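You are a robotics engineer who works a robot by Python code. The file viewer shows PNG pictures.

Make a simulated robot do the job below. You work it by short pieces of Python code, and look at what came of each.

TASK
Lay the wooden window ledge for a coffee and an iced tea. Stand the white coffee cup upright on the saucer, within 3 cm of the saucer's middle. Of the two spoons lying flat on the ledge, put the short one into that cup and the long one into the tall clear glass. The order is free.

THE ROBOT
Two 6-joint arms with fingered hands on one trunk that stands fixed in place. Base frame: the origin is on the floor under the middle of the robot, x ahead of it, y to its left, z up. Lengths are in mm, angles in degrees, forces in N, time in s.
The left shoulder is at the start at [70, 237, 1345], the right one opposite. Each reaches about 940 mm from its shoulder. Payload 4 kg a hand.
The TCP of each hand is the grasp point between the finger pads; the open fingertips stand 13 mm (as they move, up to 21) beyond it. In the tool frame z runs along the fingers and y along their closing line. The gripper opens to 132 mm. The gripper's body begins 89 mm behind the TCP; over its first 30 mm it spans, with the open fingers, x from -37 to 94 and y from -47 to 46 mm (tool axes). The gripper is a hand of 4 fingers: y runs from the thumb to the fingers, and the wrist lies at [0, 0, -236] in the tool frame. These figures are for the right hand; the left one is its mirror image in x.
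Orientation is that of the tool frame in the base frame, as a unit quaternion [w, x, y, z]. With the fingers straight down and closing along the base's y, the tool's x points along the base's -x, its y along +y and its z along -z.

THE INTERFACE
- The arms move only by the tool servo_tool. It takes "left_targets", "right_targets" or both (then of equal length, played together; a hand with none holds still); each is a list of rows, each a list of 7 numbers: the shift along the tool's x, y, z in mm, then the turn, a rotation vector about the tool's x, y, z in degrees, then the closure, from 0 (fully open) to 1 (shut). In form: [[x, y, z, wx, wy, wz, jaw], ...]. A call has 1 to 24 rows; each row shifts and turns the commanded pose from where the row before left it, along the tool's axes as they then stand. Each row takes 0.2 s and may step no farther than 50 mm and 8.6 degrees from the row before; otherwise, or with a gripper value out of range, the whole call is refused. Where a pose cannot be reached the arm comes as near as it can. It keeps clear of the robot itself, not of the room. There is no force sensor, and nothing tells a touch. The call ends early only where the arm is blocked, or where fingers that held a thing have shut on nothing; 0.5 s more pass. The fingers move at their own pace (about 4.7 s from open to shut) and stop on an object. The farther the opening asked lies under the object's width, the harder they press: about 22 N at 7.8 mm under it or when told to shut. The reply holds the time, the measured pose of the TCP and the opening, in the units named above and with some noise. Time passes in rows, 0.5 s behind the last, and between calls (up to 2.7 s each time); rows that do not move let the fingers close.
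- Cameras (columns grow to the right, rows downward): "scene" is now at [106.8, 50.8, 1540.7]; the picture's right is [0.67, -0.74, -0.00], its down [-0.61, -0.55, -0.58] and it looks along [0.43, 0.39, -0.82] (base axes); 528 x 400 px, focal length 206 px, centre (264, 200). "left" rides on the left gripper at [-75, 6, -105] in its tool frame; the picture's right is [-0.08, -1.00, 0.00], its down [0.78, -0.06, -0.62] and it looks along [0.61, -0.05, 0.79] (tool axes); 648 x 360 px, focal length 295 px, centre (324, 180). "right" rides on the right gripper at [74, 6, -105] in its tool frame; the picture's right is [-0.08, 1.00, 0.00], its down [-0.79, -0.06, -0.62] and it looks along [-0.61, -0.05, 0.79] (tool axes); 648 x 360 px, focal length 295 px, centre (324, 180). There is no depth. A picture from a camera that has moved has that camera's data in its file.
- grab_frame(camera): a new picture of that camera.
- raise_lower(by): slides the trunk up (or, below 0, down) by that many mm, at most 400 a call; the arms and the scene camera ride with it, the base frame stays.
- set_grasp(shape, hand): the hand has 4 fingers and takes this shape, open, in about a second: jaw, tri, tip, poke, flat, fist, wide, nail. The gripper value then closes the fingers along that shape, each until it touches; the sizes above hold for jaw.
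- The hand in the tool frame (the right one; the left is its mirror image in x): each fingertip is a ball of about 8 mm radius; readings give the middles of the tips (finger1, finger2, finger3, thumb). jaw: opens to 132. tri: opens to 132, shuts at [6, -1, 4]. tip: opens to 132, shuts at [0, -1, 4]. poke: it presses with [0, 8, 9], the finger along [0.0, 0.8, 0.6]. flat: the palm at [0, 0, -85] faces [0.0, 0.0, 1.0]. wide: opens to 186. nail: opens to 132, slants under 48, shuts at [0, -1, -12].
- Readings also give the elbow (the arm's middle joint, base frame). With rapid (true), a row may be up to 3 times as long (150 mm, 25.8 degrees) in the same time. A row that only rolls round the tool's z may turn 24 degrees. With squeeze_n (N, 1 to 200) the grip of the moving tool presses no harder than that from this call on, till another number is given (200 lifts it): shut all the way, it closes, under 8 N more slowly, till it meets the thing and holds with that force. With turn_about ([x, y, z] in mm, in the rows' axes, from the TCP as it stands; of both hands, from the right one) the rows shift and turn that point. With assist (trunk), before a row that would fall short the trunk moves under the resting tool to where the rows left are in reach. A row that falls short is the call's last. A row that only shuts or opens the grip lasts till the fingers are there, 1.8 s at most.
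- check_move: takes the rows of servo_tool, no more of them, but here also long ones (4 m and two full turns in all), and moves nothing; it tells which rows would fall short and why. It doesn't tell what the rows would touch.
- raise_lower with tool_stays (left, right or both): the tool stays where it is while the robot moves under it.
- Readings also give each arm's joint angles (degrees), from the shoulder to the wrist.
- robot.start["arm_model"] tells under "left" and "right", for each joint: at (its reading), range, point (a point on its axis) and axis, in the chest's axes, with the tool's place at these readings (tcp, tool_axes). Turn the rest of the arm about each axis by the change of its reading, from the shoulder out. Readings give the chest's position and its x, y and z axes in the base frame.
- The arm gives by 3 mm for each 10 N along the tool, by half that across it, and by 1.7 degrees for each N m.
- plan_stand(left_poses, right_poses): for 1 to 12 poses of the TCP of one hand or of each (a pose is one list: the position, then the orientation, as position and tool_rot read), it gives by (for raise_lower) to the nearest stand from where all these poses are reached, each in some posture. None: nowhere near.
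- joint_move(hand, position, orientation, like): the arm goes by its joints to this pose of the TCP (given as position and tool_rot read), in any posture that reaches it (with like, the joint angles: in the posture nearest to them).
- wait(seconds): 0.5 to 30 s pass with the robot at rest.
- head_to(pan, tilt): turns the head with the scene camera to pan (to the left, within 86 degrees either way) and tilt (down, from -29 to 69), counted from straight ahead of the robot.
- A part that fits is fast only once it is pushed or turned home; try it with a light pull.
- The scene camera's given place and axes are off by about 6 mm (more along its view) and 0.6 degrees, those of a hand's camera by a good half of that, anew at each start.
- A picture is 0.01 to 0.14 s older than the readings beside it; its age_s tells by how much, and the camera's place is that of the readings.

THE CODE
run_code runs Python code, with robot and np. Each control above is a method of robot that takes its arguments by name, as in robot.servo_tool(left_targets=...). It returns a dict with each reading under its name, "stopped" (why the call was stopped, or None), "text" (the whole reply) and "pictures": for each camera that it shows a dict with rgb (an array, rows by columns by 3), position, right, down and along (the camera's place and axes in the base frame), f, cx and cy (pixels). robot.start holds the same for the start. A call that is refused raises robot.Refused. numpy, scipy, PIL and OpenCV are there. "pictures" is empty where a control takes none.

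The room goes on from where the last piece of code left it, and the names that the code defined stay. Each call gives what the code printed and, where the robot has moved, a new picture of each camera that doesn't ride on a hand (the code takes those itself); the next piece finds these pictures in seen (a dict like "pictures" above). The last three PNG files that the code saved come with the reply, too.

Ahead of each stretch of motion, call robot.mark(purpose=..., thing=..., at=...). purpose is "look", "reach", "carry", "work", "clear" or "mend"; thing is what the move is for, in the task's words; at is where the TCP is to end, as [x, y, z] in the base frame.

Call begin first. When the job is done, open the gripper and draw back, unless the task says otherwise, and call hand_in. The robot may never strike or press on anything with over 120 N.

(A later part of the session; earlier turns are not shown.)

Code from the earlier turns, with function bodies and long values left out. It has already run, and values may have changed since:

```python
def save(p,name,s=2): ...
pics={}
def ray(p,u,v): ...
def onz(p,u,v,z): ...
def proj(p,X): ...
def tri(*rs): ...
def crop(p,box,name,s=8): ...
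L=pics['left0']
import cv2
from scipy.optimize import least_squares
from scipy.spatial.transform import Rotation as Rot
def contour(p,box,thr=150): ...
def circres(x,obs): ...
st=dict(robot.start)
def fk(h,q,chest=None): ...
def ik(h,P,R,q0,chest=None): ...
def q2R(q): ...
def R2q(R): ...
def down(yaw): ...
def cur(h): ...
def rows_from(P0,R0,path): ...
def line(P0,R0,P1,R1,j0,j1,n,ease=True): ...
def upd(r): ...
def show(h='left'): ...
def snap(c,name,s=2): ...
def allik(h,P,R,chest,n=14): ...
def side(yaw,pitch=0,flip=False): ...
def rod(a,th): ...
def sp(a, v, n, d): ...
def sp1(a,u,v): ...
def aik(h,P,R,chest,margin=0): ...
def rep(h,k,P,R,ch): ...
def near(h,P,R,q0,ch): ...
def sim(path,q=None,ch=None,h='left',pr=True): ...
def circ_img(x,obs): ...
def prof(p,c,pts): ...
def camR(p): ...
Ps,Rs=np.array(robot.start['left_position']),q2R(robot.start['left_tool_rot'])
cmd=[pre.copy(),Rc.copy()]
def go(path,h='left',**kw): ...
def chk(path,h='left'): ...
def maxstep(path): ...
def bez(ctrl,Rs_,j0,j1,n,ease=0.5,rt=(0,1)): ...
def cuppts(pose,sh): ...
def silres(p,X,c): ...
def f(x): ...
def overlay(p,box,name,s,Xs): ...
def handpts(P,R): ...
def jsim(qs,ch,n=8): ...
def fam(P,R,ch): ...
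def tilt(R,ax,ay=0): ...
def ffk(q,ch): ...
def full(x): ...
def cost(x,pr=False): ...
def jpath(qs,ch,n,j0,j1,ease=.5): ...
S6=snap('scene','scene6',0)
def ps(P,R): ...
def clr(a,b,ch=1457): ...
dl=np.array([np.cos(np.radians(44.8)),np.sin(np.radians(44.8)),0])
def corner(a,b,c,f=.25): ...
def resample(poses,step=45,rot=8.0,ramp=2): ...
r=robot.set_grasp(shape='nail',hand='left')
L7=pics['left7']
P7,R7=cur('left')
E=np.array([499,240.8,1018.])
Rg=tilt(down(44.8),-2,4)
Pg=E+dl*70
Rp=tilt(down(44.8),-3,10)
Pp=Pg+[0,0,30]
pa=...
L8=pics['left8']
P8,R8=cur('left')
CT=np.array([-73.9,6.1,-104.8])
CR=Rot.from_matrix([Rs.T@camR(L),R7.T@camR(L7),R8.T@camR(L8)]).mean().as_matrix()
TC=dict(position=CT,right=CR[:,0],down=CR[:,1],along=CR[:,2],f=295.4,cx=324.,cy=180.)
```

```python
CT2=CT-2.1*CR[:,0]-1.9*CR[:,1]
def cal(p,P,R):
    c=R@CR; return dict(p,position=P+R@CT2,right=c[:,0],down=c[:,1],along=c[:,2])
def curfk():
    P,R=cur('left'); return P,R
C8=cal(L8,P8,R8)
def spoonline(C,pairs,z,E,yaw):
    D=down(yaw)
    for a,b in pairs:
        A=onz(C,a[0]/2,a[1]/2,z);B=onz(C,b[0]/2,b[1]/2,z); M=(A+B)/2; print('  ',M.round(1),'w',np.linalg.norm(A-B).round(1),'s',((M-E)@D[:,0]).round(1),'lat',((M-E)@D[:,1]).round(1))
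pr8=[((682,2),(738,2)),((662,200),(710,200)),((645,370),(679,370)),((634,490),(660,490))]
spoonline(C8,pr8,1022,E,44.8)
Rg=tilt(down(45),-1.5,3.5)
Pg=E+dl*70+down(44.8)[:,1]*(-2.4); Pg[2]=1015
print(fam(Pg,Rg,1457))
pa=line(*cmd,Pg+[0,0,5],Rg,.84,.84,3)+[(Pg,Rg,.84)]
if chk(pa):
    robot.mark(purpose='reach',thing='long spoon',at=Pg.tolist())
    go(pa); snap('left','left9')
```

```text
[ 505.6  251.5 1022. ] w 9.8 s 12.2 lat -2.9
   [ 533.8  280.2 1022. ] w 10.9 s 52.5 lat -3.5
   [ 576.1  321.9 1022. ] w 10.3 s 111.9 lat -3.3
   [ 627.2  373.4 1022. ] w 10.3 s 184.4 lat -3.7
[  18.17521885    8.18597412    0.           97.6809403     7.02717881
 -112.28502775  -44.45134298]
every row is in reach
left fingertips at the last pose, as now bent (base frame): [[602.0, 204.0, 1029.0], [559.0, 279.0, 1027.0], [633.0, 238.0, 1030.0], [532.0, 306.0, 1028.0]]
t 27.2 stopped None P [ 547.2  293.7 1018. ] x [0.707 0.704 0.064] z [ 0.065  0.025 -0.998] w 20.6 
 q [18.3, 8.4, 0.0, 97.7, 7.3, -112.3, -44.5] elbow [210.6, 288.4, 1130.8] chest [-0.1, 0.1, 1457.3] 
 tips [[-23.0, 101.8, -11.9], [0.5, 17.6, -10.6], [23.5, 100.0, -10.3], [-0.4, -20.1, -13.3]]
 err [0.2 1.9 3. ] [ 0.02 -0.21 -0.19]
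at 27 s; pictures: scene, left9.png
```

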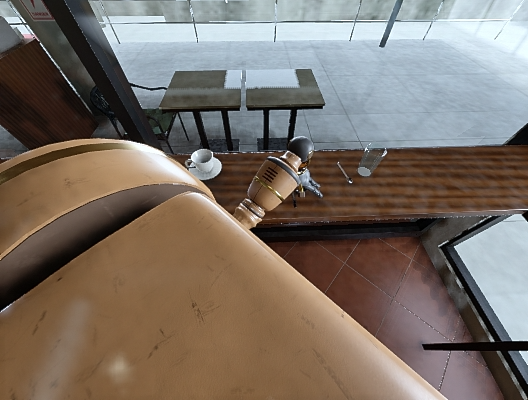

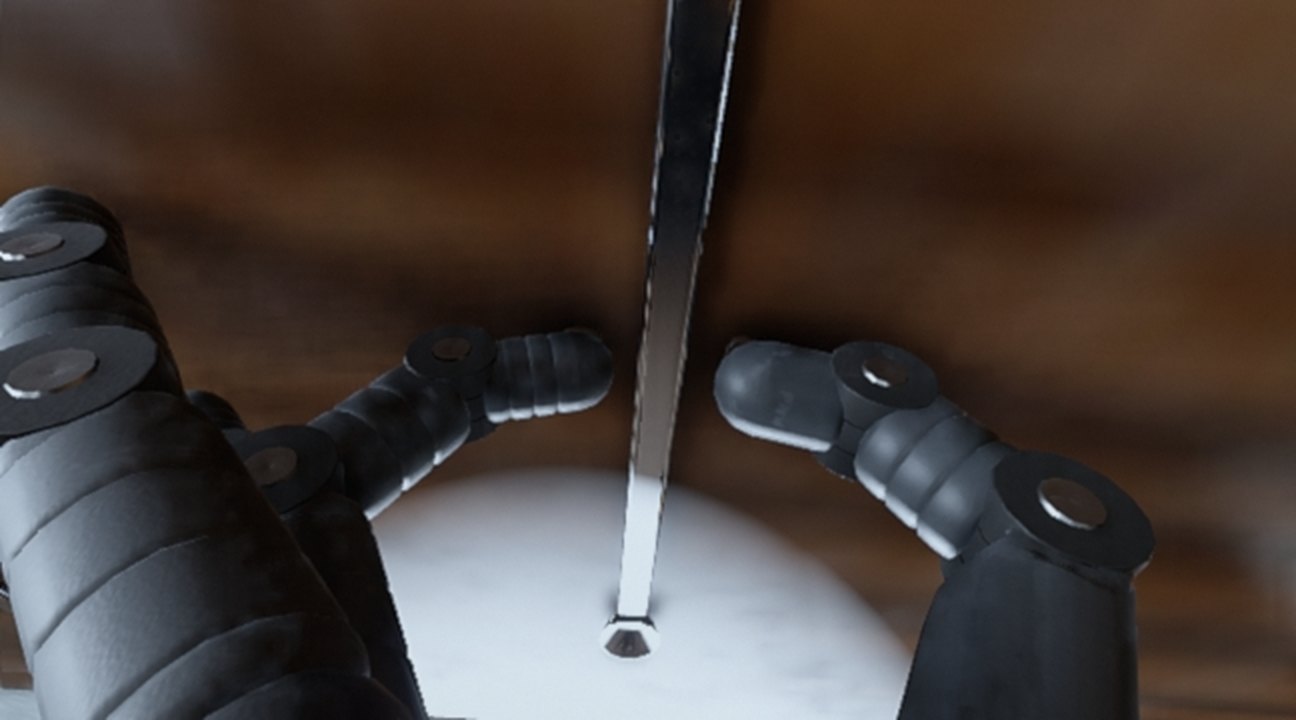

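```python
L9=pics['left9']; P9,R9=cur('left'); print(R9.T@(L9['position']-P9)); C9=cal(L9,P9,R9)
pr9=[((667,2),(741,2)),((651,200),(710,200)),((637,370),(684,370)),((617,612),(648,612))]
for z in [1016,1020,1024]:
    print(z);spoonline(C8,pr8,z,E,44.8);spoonline(C9,pr9,z,E,44.8)
for A,B in [(C8,C9),(L8,L9)]:
    print('neck',tri(ray(A,646/2,495/2),ray(B,632/2,616/2)),'tip',tri(ray(A,643/2,533/2),ray(B,629/2,657/2)))
# ledge height from wood texture
def ortho(p,z,xs,ys):
    X=np.stack([*np.meshgrid(xs,ys),np.full((len(ys),len(xs)),z)],-1); uv=proj(p,X).astype(np.float32)-.5
    return cv2.remap(p['rgb'].astype(np.float32),uv[...,0],uv[...,1],cv2.INTER_LINEAR),uv
for z in range(1008,1030,2):
    xs=np.arange(380,680,2.);ys=np.arange(150,450,2.)
    a,ua=ortho(C8,z,xs,ys);b,ub=ortho(C9,z,xs,ys)
    ok=lambda u:(u[...,1]>2)&(u[...,1]<125)&(((u[...,0]>90)&(u[...,0]<300))|((u[...,0]>410)&(u[...,0]<645)))
    m=ok(ua)&ok(ub); fa=(a[...,0]-a[...,2])[m];fb=(b[...,0]-b[...,2])[m]; print(z,m.sum(),np.corrcoef(fa,fb)[0,1].round(4))
```

```text
[ -75.53596524    5.98193534 -103.7110139 ]
1016
   [ 506.7  252.9 1016. ] w 10.3 s 14.0 lat -3.2
   [ 536.3  283.2 1016. ] w 11.4 s 56.3 lat -3.8
   [ 580.8  327.  1016. ] w 10.8 s 118.8 lat -3.5
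   [ 634.5  381.1 1016. ] w 10.9 s 195.0 lat -4.0
   [ 501.5  249.4 1016. ] w 10.9 s 7.8 lat -4.3
   [ 523.9  271.8 1016. ] w 10.8 s 39.5 lat -4.5
   [ 554.  302. 1016.] w 10.9 s 82.2 lat -4.7
   [ 639.8  388.3 1016. ] w 11.5 s 203.8 lat -5.4
1020
   [ 505.9  252.  1020. ] w 10.0 s 12.8 lat -3.0
   [ 534.6  281.2 1020. ] w 11.1 s 53.8 lat -3.6
   [ 577.6  323.6 1020. ] w 10.5 s 114.2 lat -3.3
   [ 629.6  375.9 1020. ] w 10.5 s 187.9 lat -3.8
   [ 501.2  248.7 1020. ] w 10.5 s 7.1 lat -4.1
   [ 522.7  270.3 1020. ] w 10.4 s 37.6 lat -4.2
   [ 551.6  299.2 1020. ] w 10.5 s 78.5 lat -4.4
   [ 634.   382.1 1020. ] w 11.0 s 195.3 lat -5.1
1024
   [ 505.2  251.  1024. ] w 9.7 s 11.6 lat -2.9
   [ 532.9  279.3 1024. ] w 10.7 s 51.2 lat -3.4
   [ 574.5  320.2 1024. ] w 10.1 s 109.6 lat -3.2
   [ 624.7  370.8 1024. ] w 10.2 s 180.8 lat -3.6
   [ 500.8  248.  1024. ] w 10.1 s 6.4 lat -3.8
   [ 521.5  268.7 1024. ] w 10.0 s 35.6 lat -3.9
   [ 549.2  296.5 1024. ] w 10.0 s 74.8 lat -4.1
   [ 628.2  375.9 1024. ] w 10.6 s 186.8 lat -4.9
neck (array([ 608.55398316,  354.22119723, 1038.96996719]), [np.float64(0.5027133528400767), np.float64(0.5027133528402277)]) tip (array([ 629.54449536,  376.2418409 , 1038.25912949]), [np.float64(0.4606572362948205), np.float64(0.46065723629482586)])
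neck (array([ 618.03732723,  370.2159862 , 1030.4541341 ]), [np.float64(1.045527144100398), np.float64(1.0455271441001759)]) tip (array([ 638.9861022 ,  392.2228412 , 1031.03525025]), [np.float64(1.1077685752906494), np.float64(1.1077685752907898)])
1008 1536 0.7473
1010 1480 0.7465
1012 1426 0.7399
1014 1371 0.7395
1016 1322 0.7367
1018 1277 0.7317
1020 1227 0.734
1022 1178 0.7267
1024 1130 0.7263
1026 1080 0.7232
1028 1036 0.7155
at 27 s; pictures: none, as the robot has not moved
```

```python
Pg2=Pg+[0,0,-1.5]
robot.mark(purpose='reach',thing='long spoon',at=Pg2.tolist())
go([(Pg2,Rg,.84),(Pg2,Rg,1.0)],squeeze_n=5); snap('left','left10');
```

```text
t 28.9 stopped None P [ 547.6  292.2 1016.2] x [0.707 0.704 0.064] z [ 0.069  0.022 -0.997] w 5.7 
 q [18.2, 8.4, 0.0, 97.8, 7.4, -112.1, -44.5] elbow [210.6, 288.4, 1130.8] chest [-1.1, 1.0, 1457.7] 
 tips [[-22.2, 98.0, -7.7], [-0.3, 8.1, -11.9], [23.7, 95.1, -5.6], [-0.2, -13.7, -13.0]]
 err [0.6 0.4 2.7] [-0.15 -0.41 -0.19]
at 29 s; pictures: scene, left10.png
```

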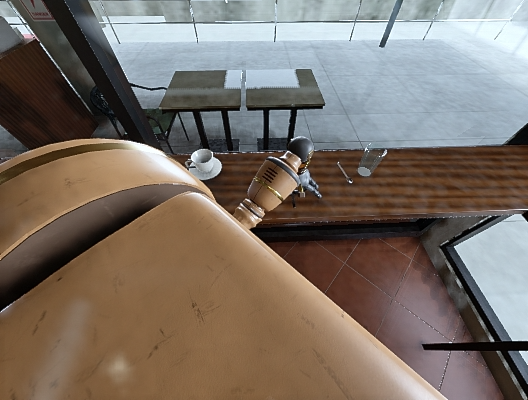

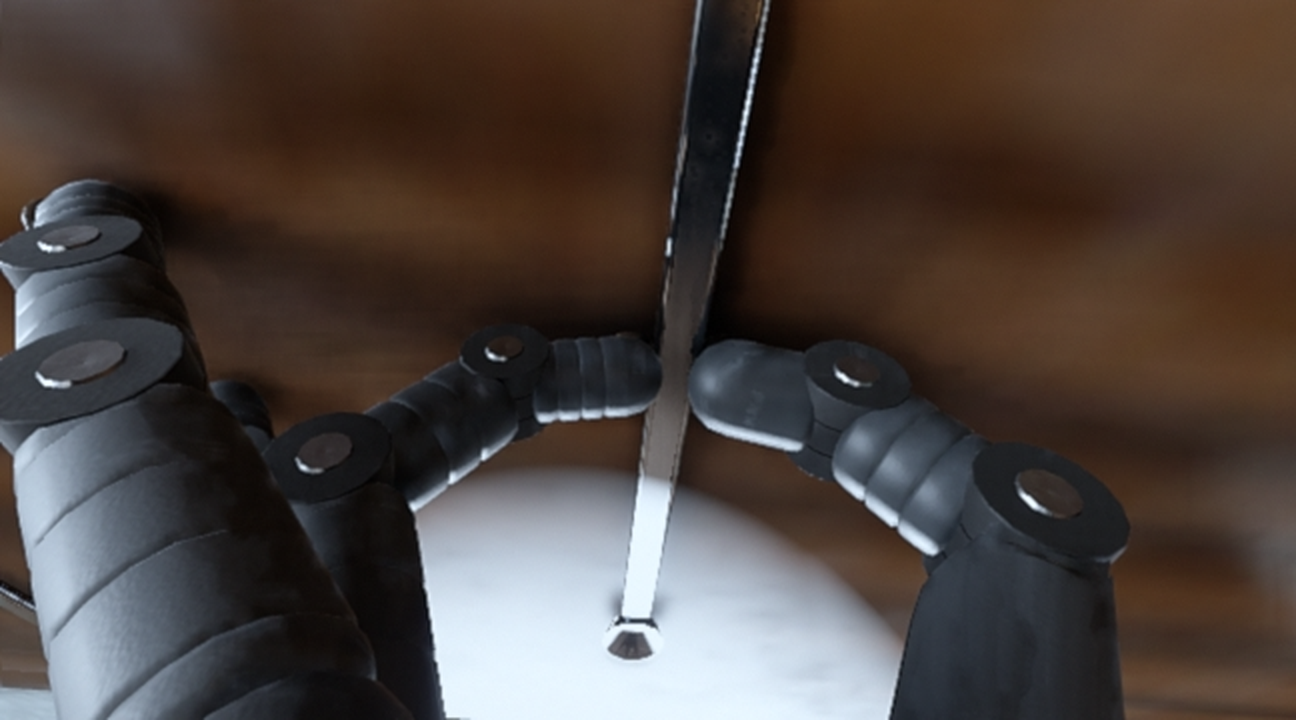

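```python
pa=[(Pg2+[0,0,8],Rg,1),(Pg2+[0,0,16],tilt(down(45),-2,5),1),(Pg2+[0,0,24],tilt(down(45),-4,6),1),(Pg2+[0,0,32],tilt(down(45),-6,6),1)]
sim(pa)
if chk(pa):
    robot.mark(purpose='carry',thing='long spoon',at=[826,140,1180])
    go(pa); snap('left','left11')
```

```text
0 [ 547.  292. 1022.] [  19    8    0   98    7 -113  -44] dq 1 elb [ 213.  289. 1132.] wr [ 532.  286. 1257.]
1 [ 547.  292. 1030.] [  18    8    0  100    6 -113  -44] dq 2 elb [ 211.  287. 1131.] wr [ 527.  283. 1265.]
2 [ 547.  292. 1038.] [  17    9    0  103    8 -113  -44] dq 2 elb [ 206.  293. 1129.] wr [ 518.  286. 1272.]
3 [ 547.  292. 1046.] [  17   10    0  104   11 -112  -42] dq 3 elb [ 203.  302. 1130.] wr [ 512.  292. 1279.]
every row is in reach
left fingertips at the last pose, as now bent (base frame): [[598.0, 207.0, 1062.0], [551.0, 287.0, 1059.0], [629.0, 241.0, 1064.0], [535.0, 302.0, 1057.0]]
t 30.8 stopped None P [ 548.6  293.7 1045.6] x [0.7   0.706 0.106] z [ 0.149  0.001 -0.989] w 2.9 
 q [17.2, 10.6, 0.0, 103.9, 11.3, -112.3, -42.3] elbow [203.1, 304.3, 1130.2] chest [1.8, -0.0, 1457.3] 
 tips [[-22.6, 89.8, -2.2], [-0.4, 7.9, -11.0], [22.8, 85.8, -0.2], [-0.2, -13.7, -13.0]]
 err [1.6 1.9 0.1] [ 0.07 -0.06 -0.05]
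at 31 s; pictures: scene, left11.png
```

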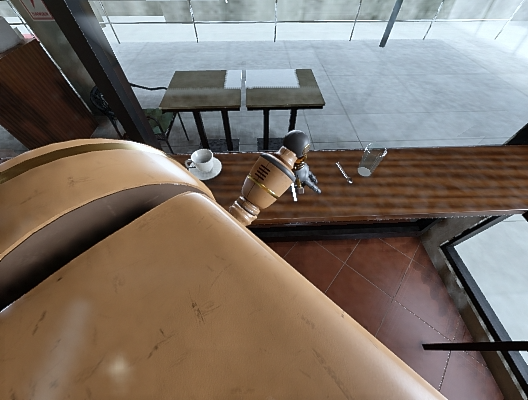

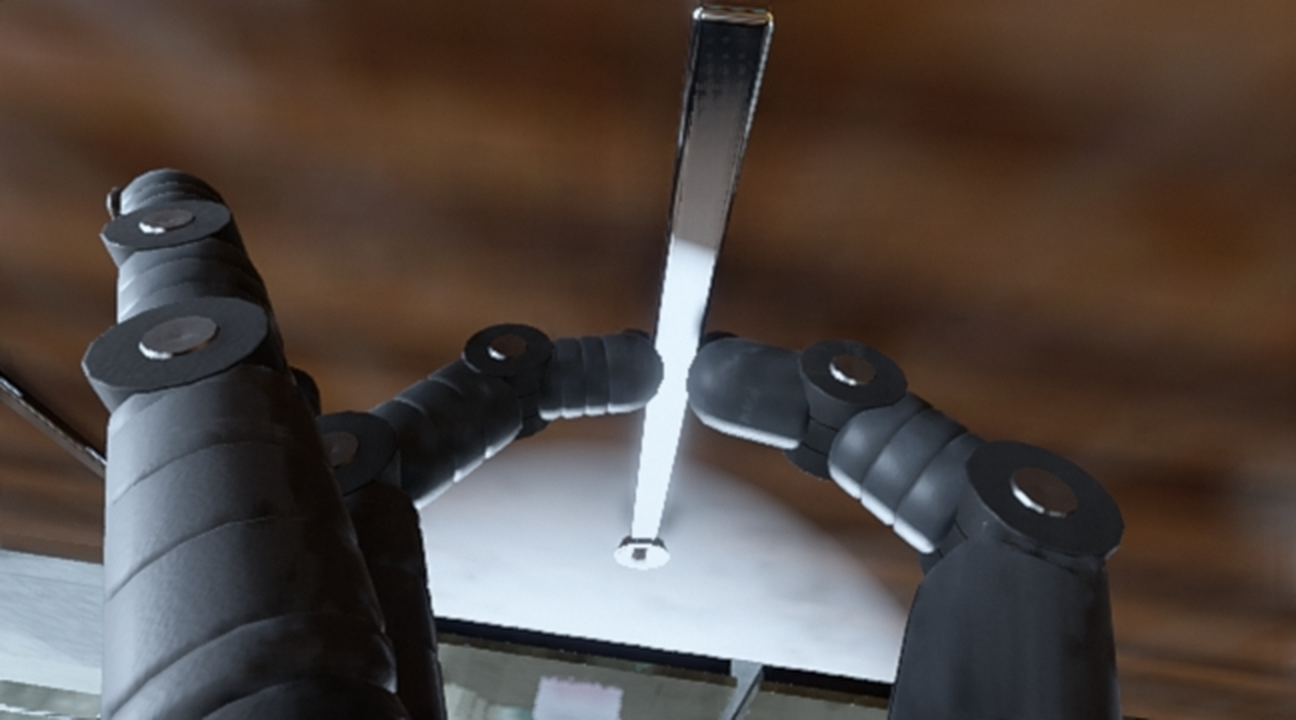

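```python
L10=pics['left10'];L11=pics['left11']; P11,R11=cur('left')
TC2=dict(TC,position=CT2)
def ony(u,v,y):
    o,d=ray(TC2,u/2,v/2); return o+d*(y-o[1])/d[1]
def onsph(u,v,c,r,far=True):
    o,d=ray(TC2,u/2,v/2); b=(c-o)@d; disc=b*b-((c-o)@(c-o)-r*r); return o+d*(b+(1 if far else -1)*np.sqrt(max(disc,0)))
pin=np.array([0,-2.,-6.5])
for rr in [105,112,120]:
    n10=onsph(635,619,pin,rr); n11=onsph(644,538,pin,rr)
    print(rr,n10.round(1),(np.array([547.6,292.2,1016.2])+R9@n10).round(1),n11.round(1),(P11+R11@n11).round(1),np.degrees(np.arctan2(n11[2]-pin[2],n11[0])).round(1))
crop(L11,(260,130,420,300),'a.png',7); 
p=snap('scene','s11',0); crop(p,(260,130,400,220),'b.png',9)
p=snap('left','l11b',0); crop(p,(260,130,420,300),'c.png',7)
```

```text
105 [105.   -1.5  -6.7] [ 620.4  367.  1029.6] [101.3  -3.9  20.9] [ 619.9  368.1 1035.2] 15.2
112 [111.9  -1.9  -3. ] [ 625.2  372.3 1026.3] [107.4  -4.3  25.2] [ 624.5  372.7 1031.6] 16.5
120 [119.8  -2.3   1.2] [ 630.7  378.2 1022.6] [114.3  -4.8  30.1] [ 629.7  377.9 1027.5] 17.7
at 31 s; pictures: a.png, b.png, c.png
```

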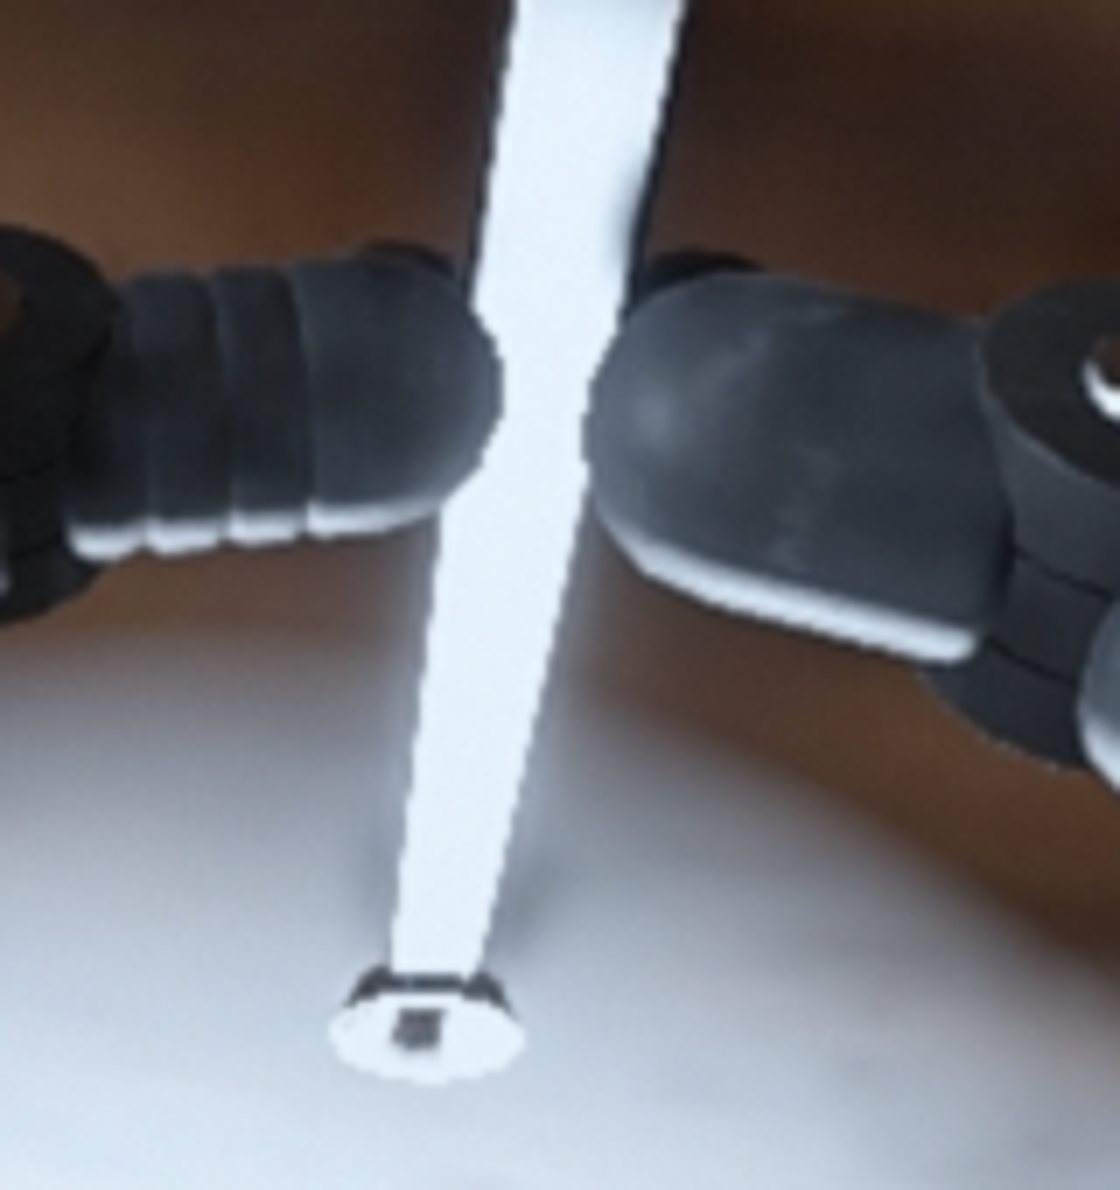

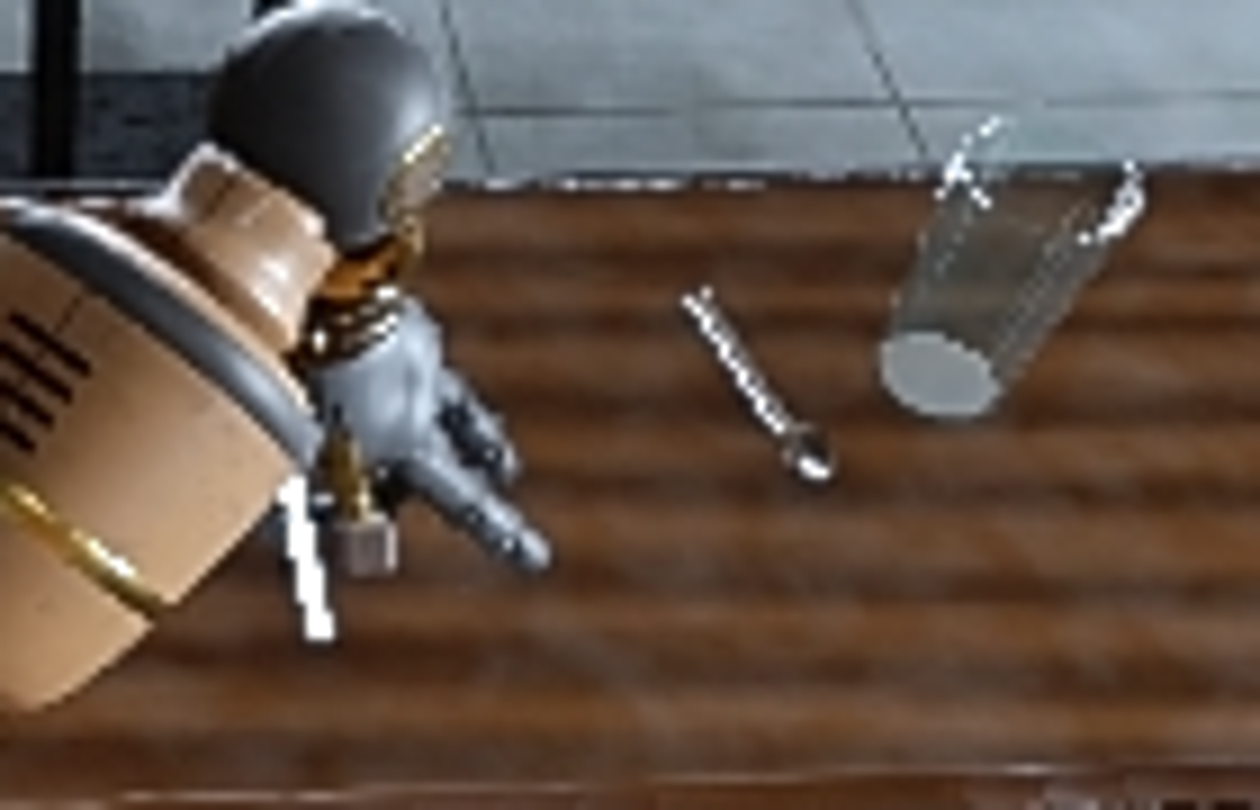

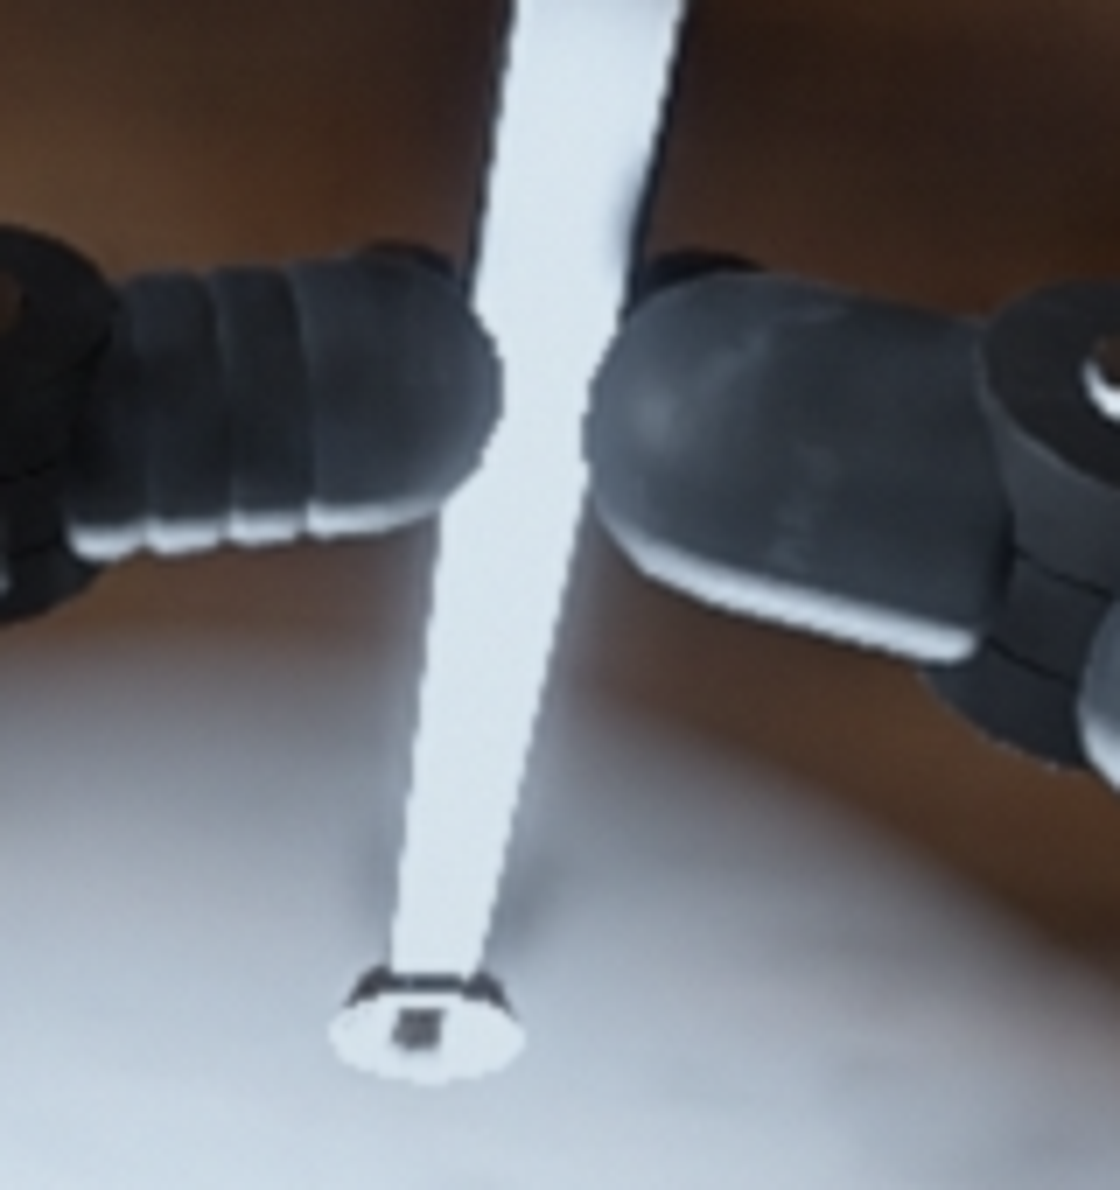

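```python
def ry(a): return Rot.from_rotvec([0,np.radians(a),0]).as_matrix()
def rx(a): return Rot.from_rotvec([np.radians(a),0,0]).as_matrix()
def rz(a): return Rot.from_rotvec([0,0,np.radians(a)]).as_matrix()
th=16.5
def spose(pinch,psi,al,phi,th):
    R=down(psi)@ry(-al)@rx(-phi)@ry(th); return np.array(pinch)-R@pin,R
pinch0=cmd[0]+cmd[1]@pin
r=least_squares(lambda x:Rot.from_matrix(spose(pinch0,*x,th)[1].T@cmd[1]).as_rotvec(),[45,10,6]); print(r.x,pinch0); psi0,al0,phi0=r.x
Bc=pinch0+(down(psi0)@ry(-al0))[:,0]*138; print(Bc)
poses=[]
for t in np.linspace(0,1,80):
    al=al0+(42-al0)*(0.45*t+.55*t*t); phi=phi0+(88-phi0)*(1.35*t-.35*t*t)
    d=(down(psi0)@ry(-al))[:,0]; pinch=Bc-138*d+np.array([-10,-12,12])*max(0,(t-.7)/.3)**2
    poses.append(spose(pinch,psi0,al,phi,th))
pa=[(P,R,1) for P,R in resample(poses,rot=8)]; maxstep(pa); sim(pa)
def handpts2(P,R):
    pts=[[x,y,z] for x in(-33,33) for y in(97,) for z in (8,-50)]+[[x,-62,-55] for x in(-13,13)]+[[0,-42,-12]]+[[x,y,z] for x in(-40,40) for y in(-47,47) for z in(-89,-138)]+[[-94,y,z] for y in(-15,27) for z in(-89,-125)]
    return np.array(pts)@R.T+P
print([(handpts2(P,R)[:,2].min().round(),((1168-handpts2(P,R)[:,:2].sum(1).max())/1.414).round()) for P,R,j in pa]); chk(pa)
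```

```text
[43.5792273  10.42018943  6.08979627] [ 544.62098645  293.24157803 1051.72017495]
[ 642.94247116  386.80391315 1026.76070598]
n 13 max step 14.3 7.4
0 [ 547.  292. 1047.] [  16   13    0  106   17 -110  -39] dq 5 elb [ 195.  317. 1130.] wr [ 504.  303. 1279.]
1 [ 548.  292. 1050.] [  13   18    0  108   27 -104  -33] dq 11 elb [ 177.  349. 1133.] wr [ 487.  326. 1276.]
2 [ 549.  292. 1054.] [ 10  24   0 109  37 -96 -28] dq 10 elb [ 157.  381. 1139.] wr [ 472.  347. 1270.]
3 [ 550.  292. 1058.] [  6  29   0 110  46 -86 -25] dq 9 elb [ 136.  410. 1149.] wr [ 457.  368. 1262.]
4 [ 552.  292. 1063.] [  3  34   0 110  54 -77 -22] dq 10 elb [ 117.  435. 1161.] wr [ 444.  386. 1251.]
5 [ 553.  293. 1068.] [ -1  38   0 110  61 -67 -21] dq 10 elb [  99.  456. 1174.] wr [ 432.  403. 1239.]
6 [ 555.  294. 1074.] [ -4  41   0 109  68 -58 -21] dq 9 elb [  85.  471. 1185.] wr [ 421.  417. 1226.]
7 [ 557.  296. 1081.] [ -6  43   0 108  76 -50 -22] dq 8 elb [  73.  481. 1193.] wr [ 411.  428. 1213.]
8 [ 560.  299. 1089.] [ -9  44   0 107  83 -43 -24] dq 8 elb [  64.  487. 1199.] wr [ 403.  436. 1200.]
9 [ 563.  301. 1097.] [-10  45   0 106  91 -37 -26] dq 8 elb [  56.  489. 1201.] wr [ 396.  442. 1188.]
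10 [ 565.  303. 1109.] [-12  45   0 107  98 -32 -26] dq 7 elb [  50.  491. 1203.] wr [ 389.  442. 1182.]
11 [ 565.  302. 1123.] [-13  46   0 108 103 -27 -24] dq 5 elb [  43.  493. 1206.] wr [ 381.  438. 1180.]
12 [ 565.  301. 1131.] [-14  46   0 109 104 -24 -22] dq 3 elb [  40.  494. 1208.] wr [ 376.  435. 1182.]
[(np.float64(1052.0), np.float64(198.0)), (np.float64(1049.0), np.float64(195.0)), (np.float64(1048.0), np.float64(191.0)), (np.float64(1047.0), np.float64(186.0)), (np.float64(1047.0), np.float64(181.0)), (np.float64(1048.0), np.float64(174.0)), (np.float64(1051.0), np.float64(167.0)), (np.float64(1055.0), np.float64(158.0)), (np.float64(1060.0), np.float64(149.0)), (np.float64(1062.0), np.float64(139.0)), (np.float64(1069.0), np.float64(131.0)), (np.float64(1081.0), np.float64(125.0)), (np.float64(1089.0), np.float64(123.0))]
every row is in reach
left fingertips at the last pose, as now bent (base frame): [[601.0, 326.0, 1214.0], [560.0, 311.0, 1140.0], [616.0, 355.0, 1181.0], [547.0, 303.0, 1124.0]]
at 31 s; pictures: scene
```

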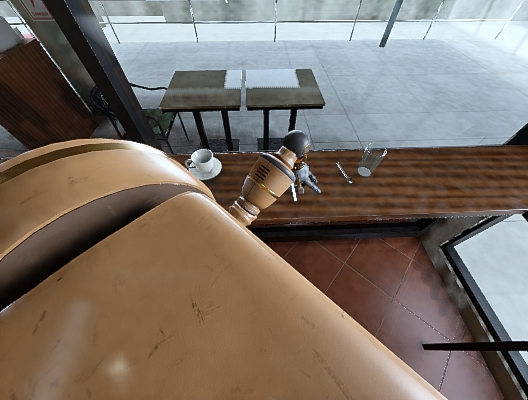

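```python
robot.mark(purpose='carry',thing='long spoon',at=[826,140,1180])
go(pa,squeeze_n=9); L12=snap('left','left12'); P12,R12=cur('left')
```

```text
t 33.8 stopped None P [ 564.5  303.6 1131.6] x [ 0.326  0.704 -0.632] z [ 0.798 -0.563 -0.216] w 2.3 
 q [-14.3, 46.5, 0.0, 109.2, 104.9, -24.2, -22.4] elbow [37.2, 497.9, 1211.2] chest [1.5, -0.2, 1457.3] 
 tips [[-22.3, 84.2, 1.6], [-0.4, 7.9, -11.0], [23.2, 78.8, 2.5], [-0.1, -14.2, -11.6]]
 err [-0.3  2.3  0.4] [ 0.18 -0.08  0.04]
at 34 s; pictures: scene, left12.png
```

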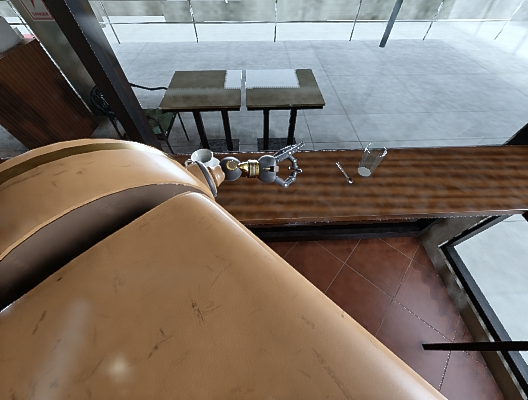

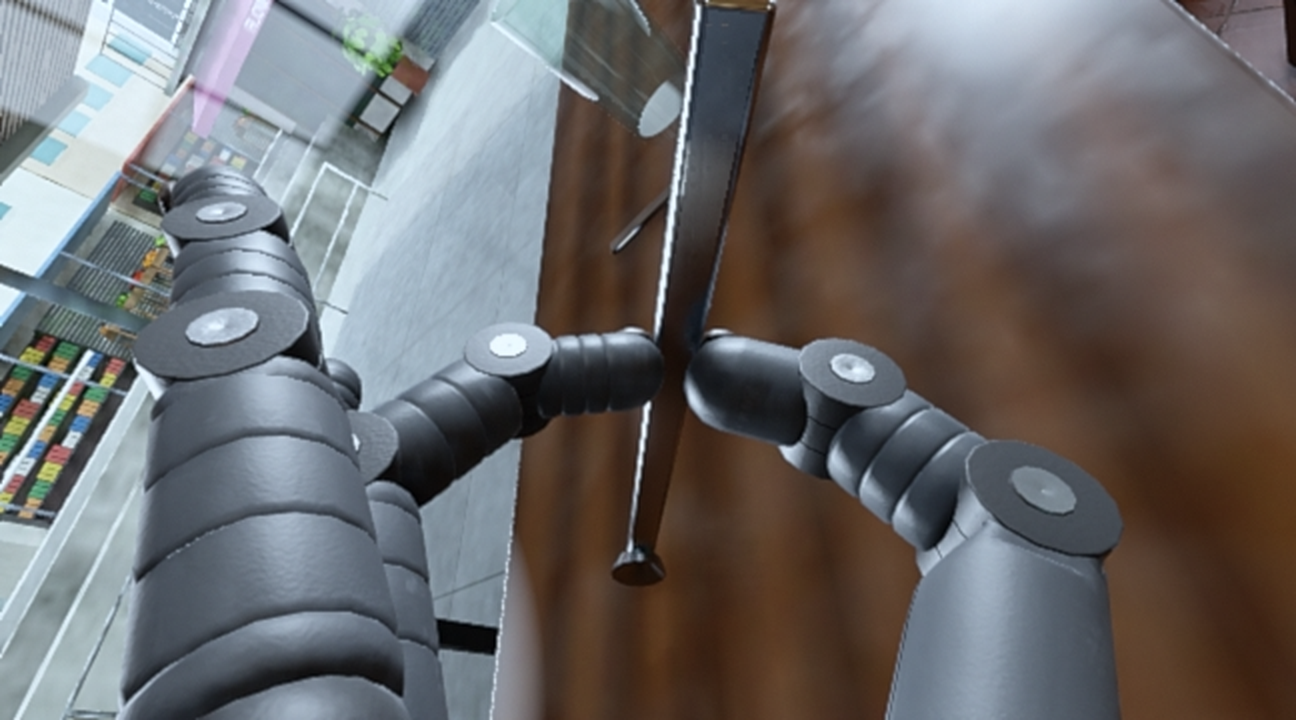

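```python
C7=cal(L7,P7,R7);C12=cal(L12,P12,R12); print(R12.T@(L12['position']-P12))
fl7=np.array([(146,376),(190,350),(290,345),(400,352),(500,370),(590,395),(642,425),(590,448),(490,452),(380,443),(270,424),(190,402)])/7+[0,20]
crop(L12,(230,0,360,140),'a.png',8)
for A,B in [(C7,C12),(L7,L12)]:
    print('floor',tri(ray(A,56.3,77),ray(B,659.5/2,110/2)),tri(ray(A,56.3,77),ray(B,659.5/2,110/2),ray(S6,260+940/9,130+375/9)))
    print('short end',tri(ray(A,1252/7,20+352/7),ray(B,614/2,250/2)))
    print('back',[onz(B,u/2,v/2,1018)[:2].round() for u,v in [(557,100),(540,300),(512,520),(492,715)]],[onz(A,u/2,v/2,1018)[:2].round() for u,v in [(210,217),(520,159),(700,129),(1290,17)]])
    for z in [1025,1030,1035]:
        r=least_squares(lambda x:circ_img([x[0],x[1],z,x[2]],[(A,fl7)]),[820,136,27],diff_step=1e-4);print(z,r.x.round(1))
n=onsph(640,550,pin,115);print(n,np.degrees(np.arctan2(n[2]-pin[2],n[0])), onsph(638,585,pin,148))
```

```text
[ -75.12613345    6.35333718 -104.46357824]
floor (array([ 853.39688569,  134.56053424, 1020.85865272]), [np.float64(1.3902183741801142), np.float64(1.390218374180101)]) (array([ 831.90218323,  139.74598533, 1025.02586327]), [np.float64(1.9988592623688552), np.float64(6.775884902727211), np.float64(8.581386846986765)])
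short end (array([ 797.87232176,  252.07772245, 1024.82253183]), [np.float64(2.5922891480604022), np.float64(2.5922891480602597)])
back [array([1083.,  103.]), array([876., 299.]), array([759., 423.]), array([688., 493.])] [array([1054.,  125.]), array([836., 345.]), array([757., 434.]), array([579., 608.])]
1025 [841.6 138.8  27.1]
1030 [822.2 145.4  25.8]
1035 [802.8 151.9  24.5]
floor (array([ 829.60830183,  143.88755328, 1029.88805535]), [np.float64(1.8086697087673438), np.float64(1.8086697087672292)]) (array([ 829.72672231,  140.26347699, 1026.39307257]), [np.float64(4.2616173059871825), np.float64(5.1572474855016495), np.float64(8.694448957389456)])
short end (array([ 777.95612999,  255.08962973, 1033.21453308]), [np.float64(2.368791363622822), np.float64(2.368791363622837)])
back [array([1075.,  104.]), array([871., 299.]), array([755., 422.]), array([684., 491.])] [array([1076.,  120.]), array([846., 350.]), array([764., 441.]), array([580., 618.])]
1025 [746.4 170.9 112.6]
1030 [833.9 142.3  26.9]
1035 [814.3 148.9  25.6]
[111.21636854  -3.18662102  22.73202522] 14.726486140751318 [143.78432288  -4.57831059  28.47743284]
at 34 s; pictures: a.png
```

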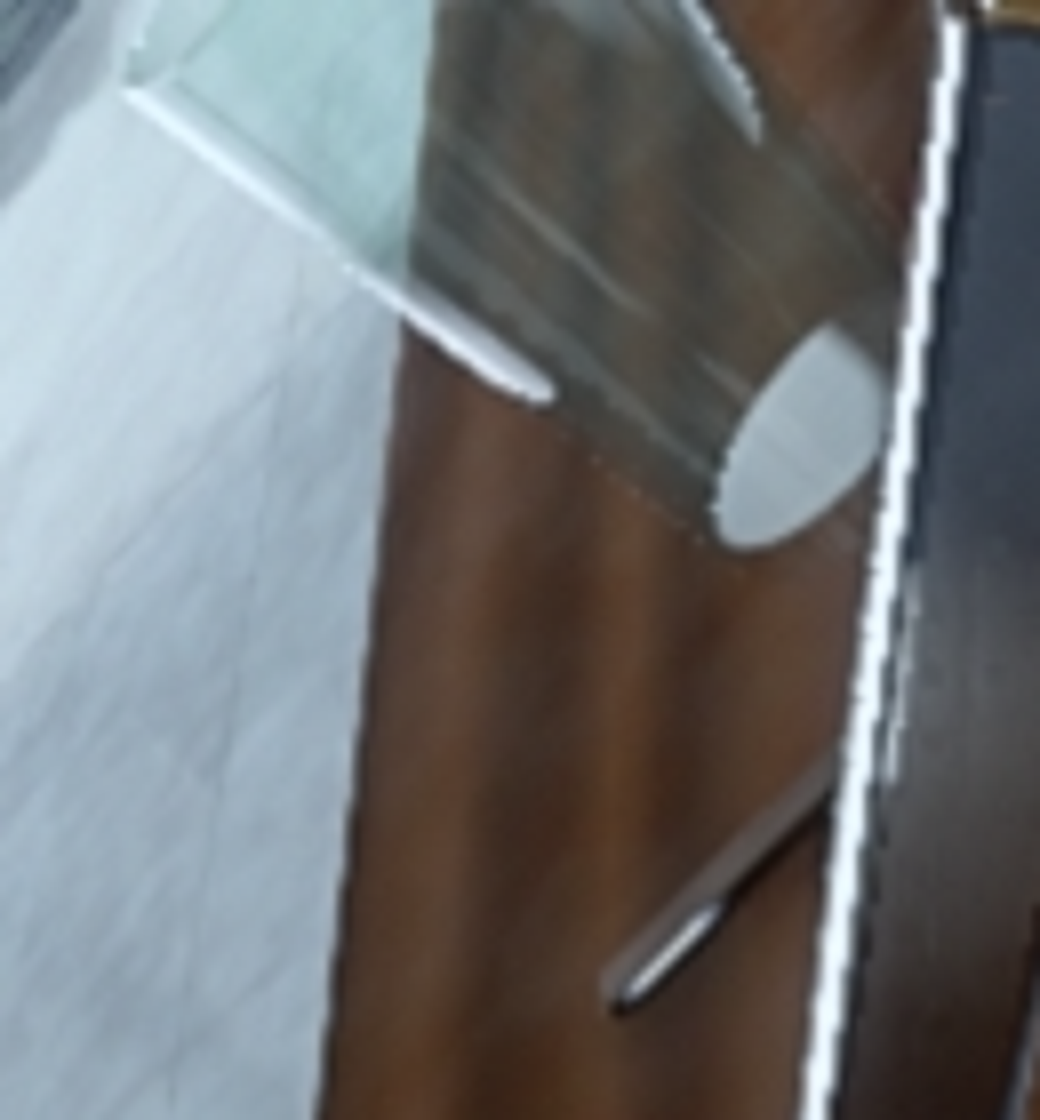

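```python
tipT=np.array([143.8,-4.6,28.5]); GL=np.array([832,141.])
Rt=side(-40,20); Pt=np.array([*GL,1178])-Rt@tipT
tip0=cmd[0]+cmd[1]@tipT
tp=bez([tip0,tip0+[0,-20,120],np.array([*GL,1178])+[-90,90,25],[*GL,1178]],[cmd[1],Rt],1,1,100,ease=0,rt=(0,.85))
pa=[(P,R,1) for P,R in resample([tuple(cmd)]+[(P-R@tipT,R) for P,R,j in tp],step=30,rot=7,ramp=3)]
maxstep(pa); sim(pa); print([(P+R@tipT).round().tolist() for P,R,j in pa])
print(min(((1175-handpts2(P,R)[:,:2].sum(1).max())/1.414).round() for P,R,j in pa))
if chk(pa):
    robot.mark(purpose='carry',thing='long spoon',at=[850,125,1166])
    go(pa); L13=snap('left','left13'); P13,R13=cur('left'); S13=snap('scene','s13',0); crop(S13,(320,70,440,190),'a.png',8)
```

```text
n 17 max step 28.7 4.0
0 [ 567.  301. 1141.] [-14  47   0 110 103 -24 -18] dq 4 elb [  42.  500. 1213.] wr [ 378.  434. 1192.]
1 [ 571.  300. 1159.] [-13  49   0 112  98 -24  -9] dq 9 elb [  49.  508. 1222.] wr [ 384.  433. 1213.]
2 [ 581.  295. 1186.] [-10  51   0 114  91 -25   5] dq 14 elb [  62.  515. 1230.] wr [ 394.  429. 1242.]
3 [ 593.  289. 1211.] [ -6  50   0 115  84 -29  17] dq 12 elb [  79.  513. 1227.] wr [ 407.  422. 1269.]
4 [ 608.  281. 1234.] [  0  48   0 115  79 -35  26] dq 9 elb [ 101.  502. 1217.] wr [ 423.  414. 1295.]
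5 [ 626.  271. 1255.] [  6  44   0 115  74 -43  33] dq 7 elb [ 129.  484. 1202.] wr [ 442.  405. 1318.]
6 [ 645.  260. 1273.] [ 12  38   0 113  70 -50  39] dq 7 elb [ 160.  460. 1190.] wr [ 462.  394. 1339.]
7 [ 666.  248. 1288.] [ 18  33   0 111  66 -56  42] dq 6 elb [ 194.  433. 1182.] wr [ 485.  383. 1357.]
8 [ 688.  235. 1301.] [ 24  28   0 107  63 -61  46] dq 6 elb [ 226.  405. 1180.] wr [ 509.  372. 1372.]
9 [ 712.  223. 1312.] [ 29  23   0 103  60 -65  48] dq 5 elb [ 257.  379. 1184.] wr [ 534.  360. 1385.]
10 [ 736.  210. 1320.] [ 33  19   0  98  57 -68  50] dq 5 elb [ 284.  354. 1192.] wr [ 560.  348. 1395.]
11 [ 761.  197. 1326.] [ 38  15   0  93  54 -69  52] dq 6 elb [ 307.  333. 1204.] wr [ 587.  336. 1403.]
12 [ 787.  184. 1329.] [ 42  12   0  86  52 -69  53] dq 6 elb [ 328.  314. 1219.] wr [ 614.  325. 1408.]
13 [ 812.  171. 1329.] [ 46  10   0  79  51 -69  54] dq 7 elb [ 347.  298. 1236.] wr [ 642.  314. 1410.]
14 [ 832.  150. 1327.] [ 49   7   0  74  49 -67  52] dq 5 elb [ 359.  279. 1247.] wr [ 662.  293. 1408.]
15 [ 845.  137. 1325.] [ 51   5   0  70  47 -65  51] dq 4 elb [ 367.  267. 1256.] wr [ 675.  280. 1406.]
16 [ 852.  130. 1323.] [ 52   4   0  68  47 -64  50] dq 2 elb [ 371.  262. 1260.] wr [ 682.  273. 1404.]
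[[632.0, 383.0, 1038.0], [633.0, 379.0, 1052.0], [637.0, 371.0, 1074.0], [644.0, 360.0, 1093.0], [653.0, 347.0, 1111.0], [664.0, 333.0, 1127.0], [676.0, 316.0, 1141.0], [690.0, 299.0, 1153.0], [705.0, 280.0, 1163.0], [721.0, 261.0, 1171.0], [738.0, 242.0, 1177.0], [756.0, 222.0, 1181.0], [774.0, 202.0, 1184.0], [792.0, 182.0, 1184.0], [812.0, 161.0, 1182.0], [825.0, 148.0, 1180.0], [832.0, 141.0, 1178.0]]
37.0
every row is in reach
left fingertips at the last pose, as now bent (base frame): [[913.0, 188.0, 1345.0], [849.0, 143.0, 1328.0], [898.0, 193.0, 1302.0], [834.0, 127.0, 1328.0]]
t 38.1 stopped None P [ 850.7  131.1 1323.3] x [-0.257  0.22  -0.941] z [ 0.726 -0.599 -0.338] w 2.0 
 q [51.3, 4.1, 0.0, 68.9, 46.9, -64.0, 50.1] elbow [368.3, 263.3, 1260.8] chest [1.9, -0.4, 1457.3] 
 tips [[-22.7, 89.7, -0.7], [0.6, 7.8, -10.2], [23.2, 78.8, 2.5], [0.0, -12.9, -12.6]]
 err [-1.4  1.   0.4] [ 0.09 -0.39  0.34]
at 38 s; pictures: scene, left13.png, a.png
```

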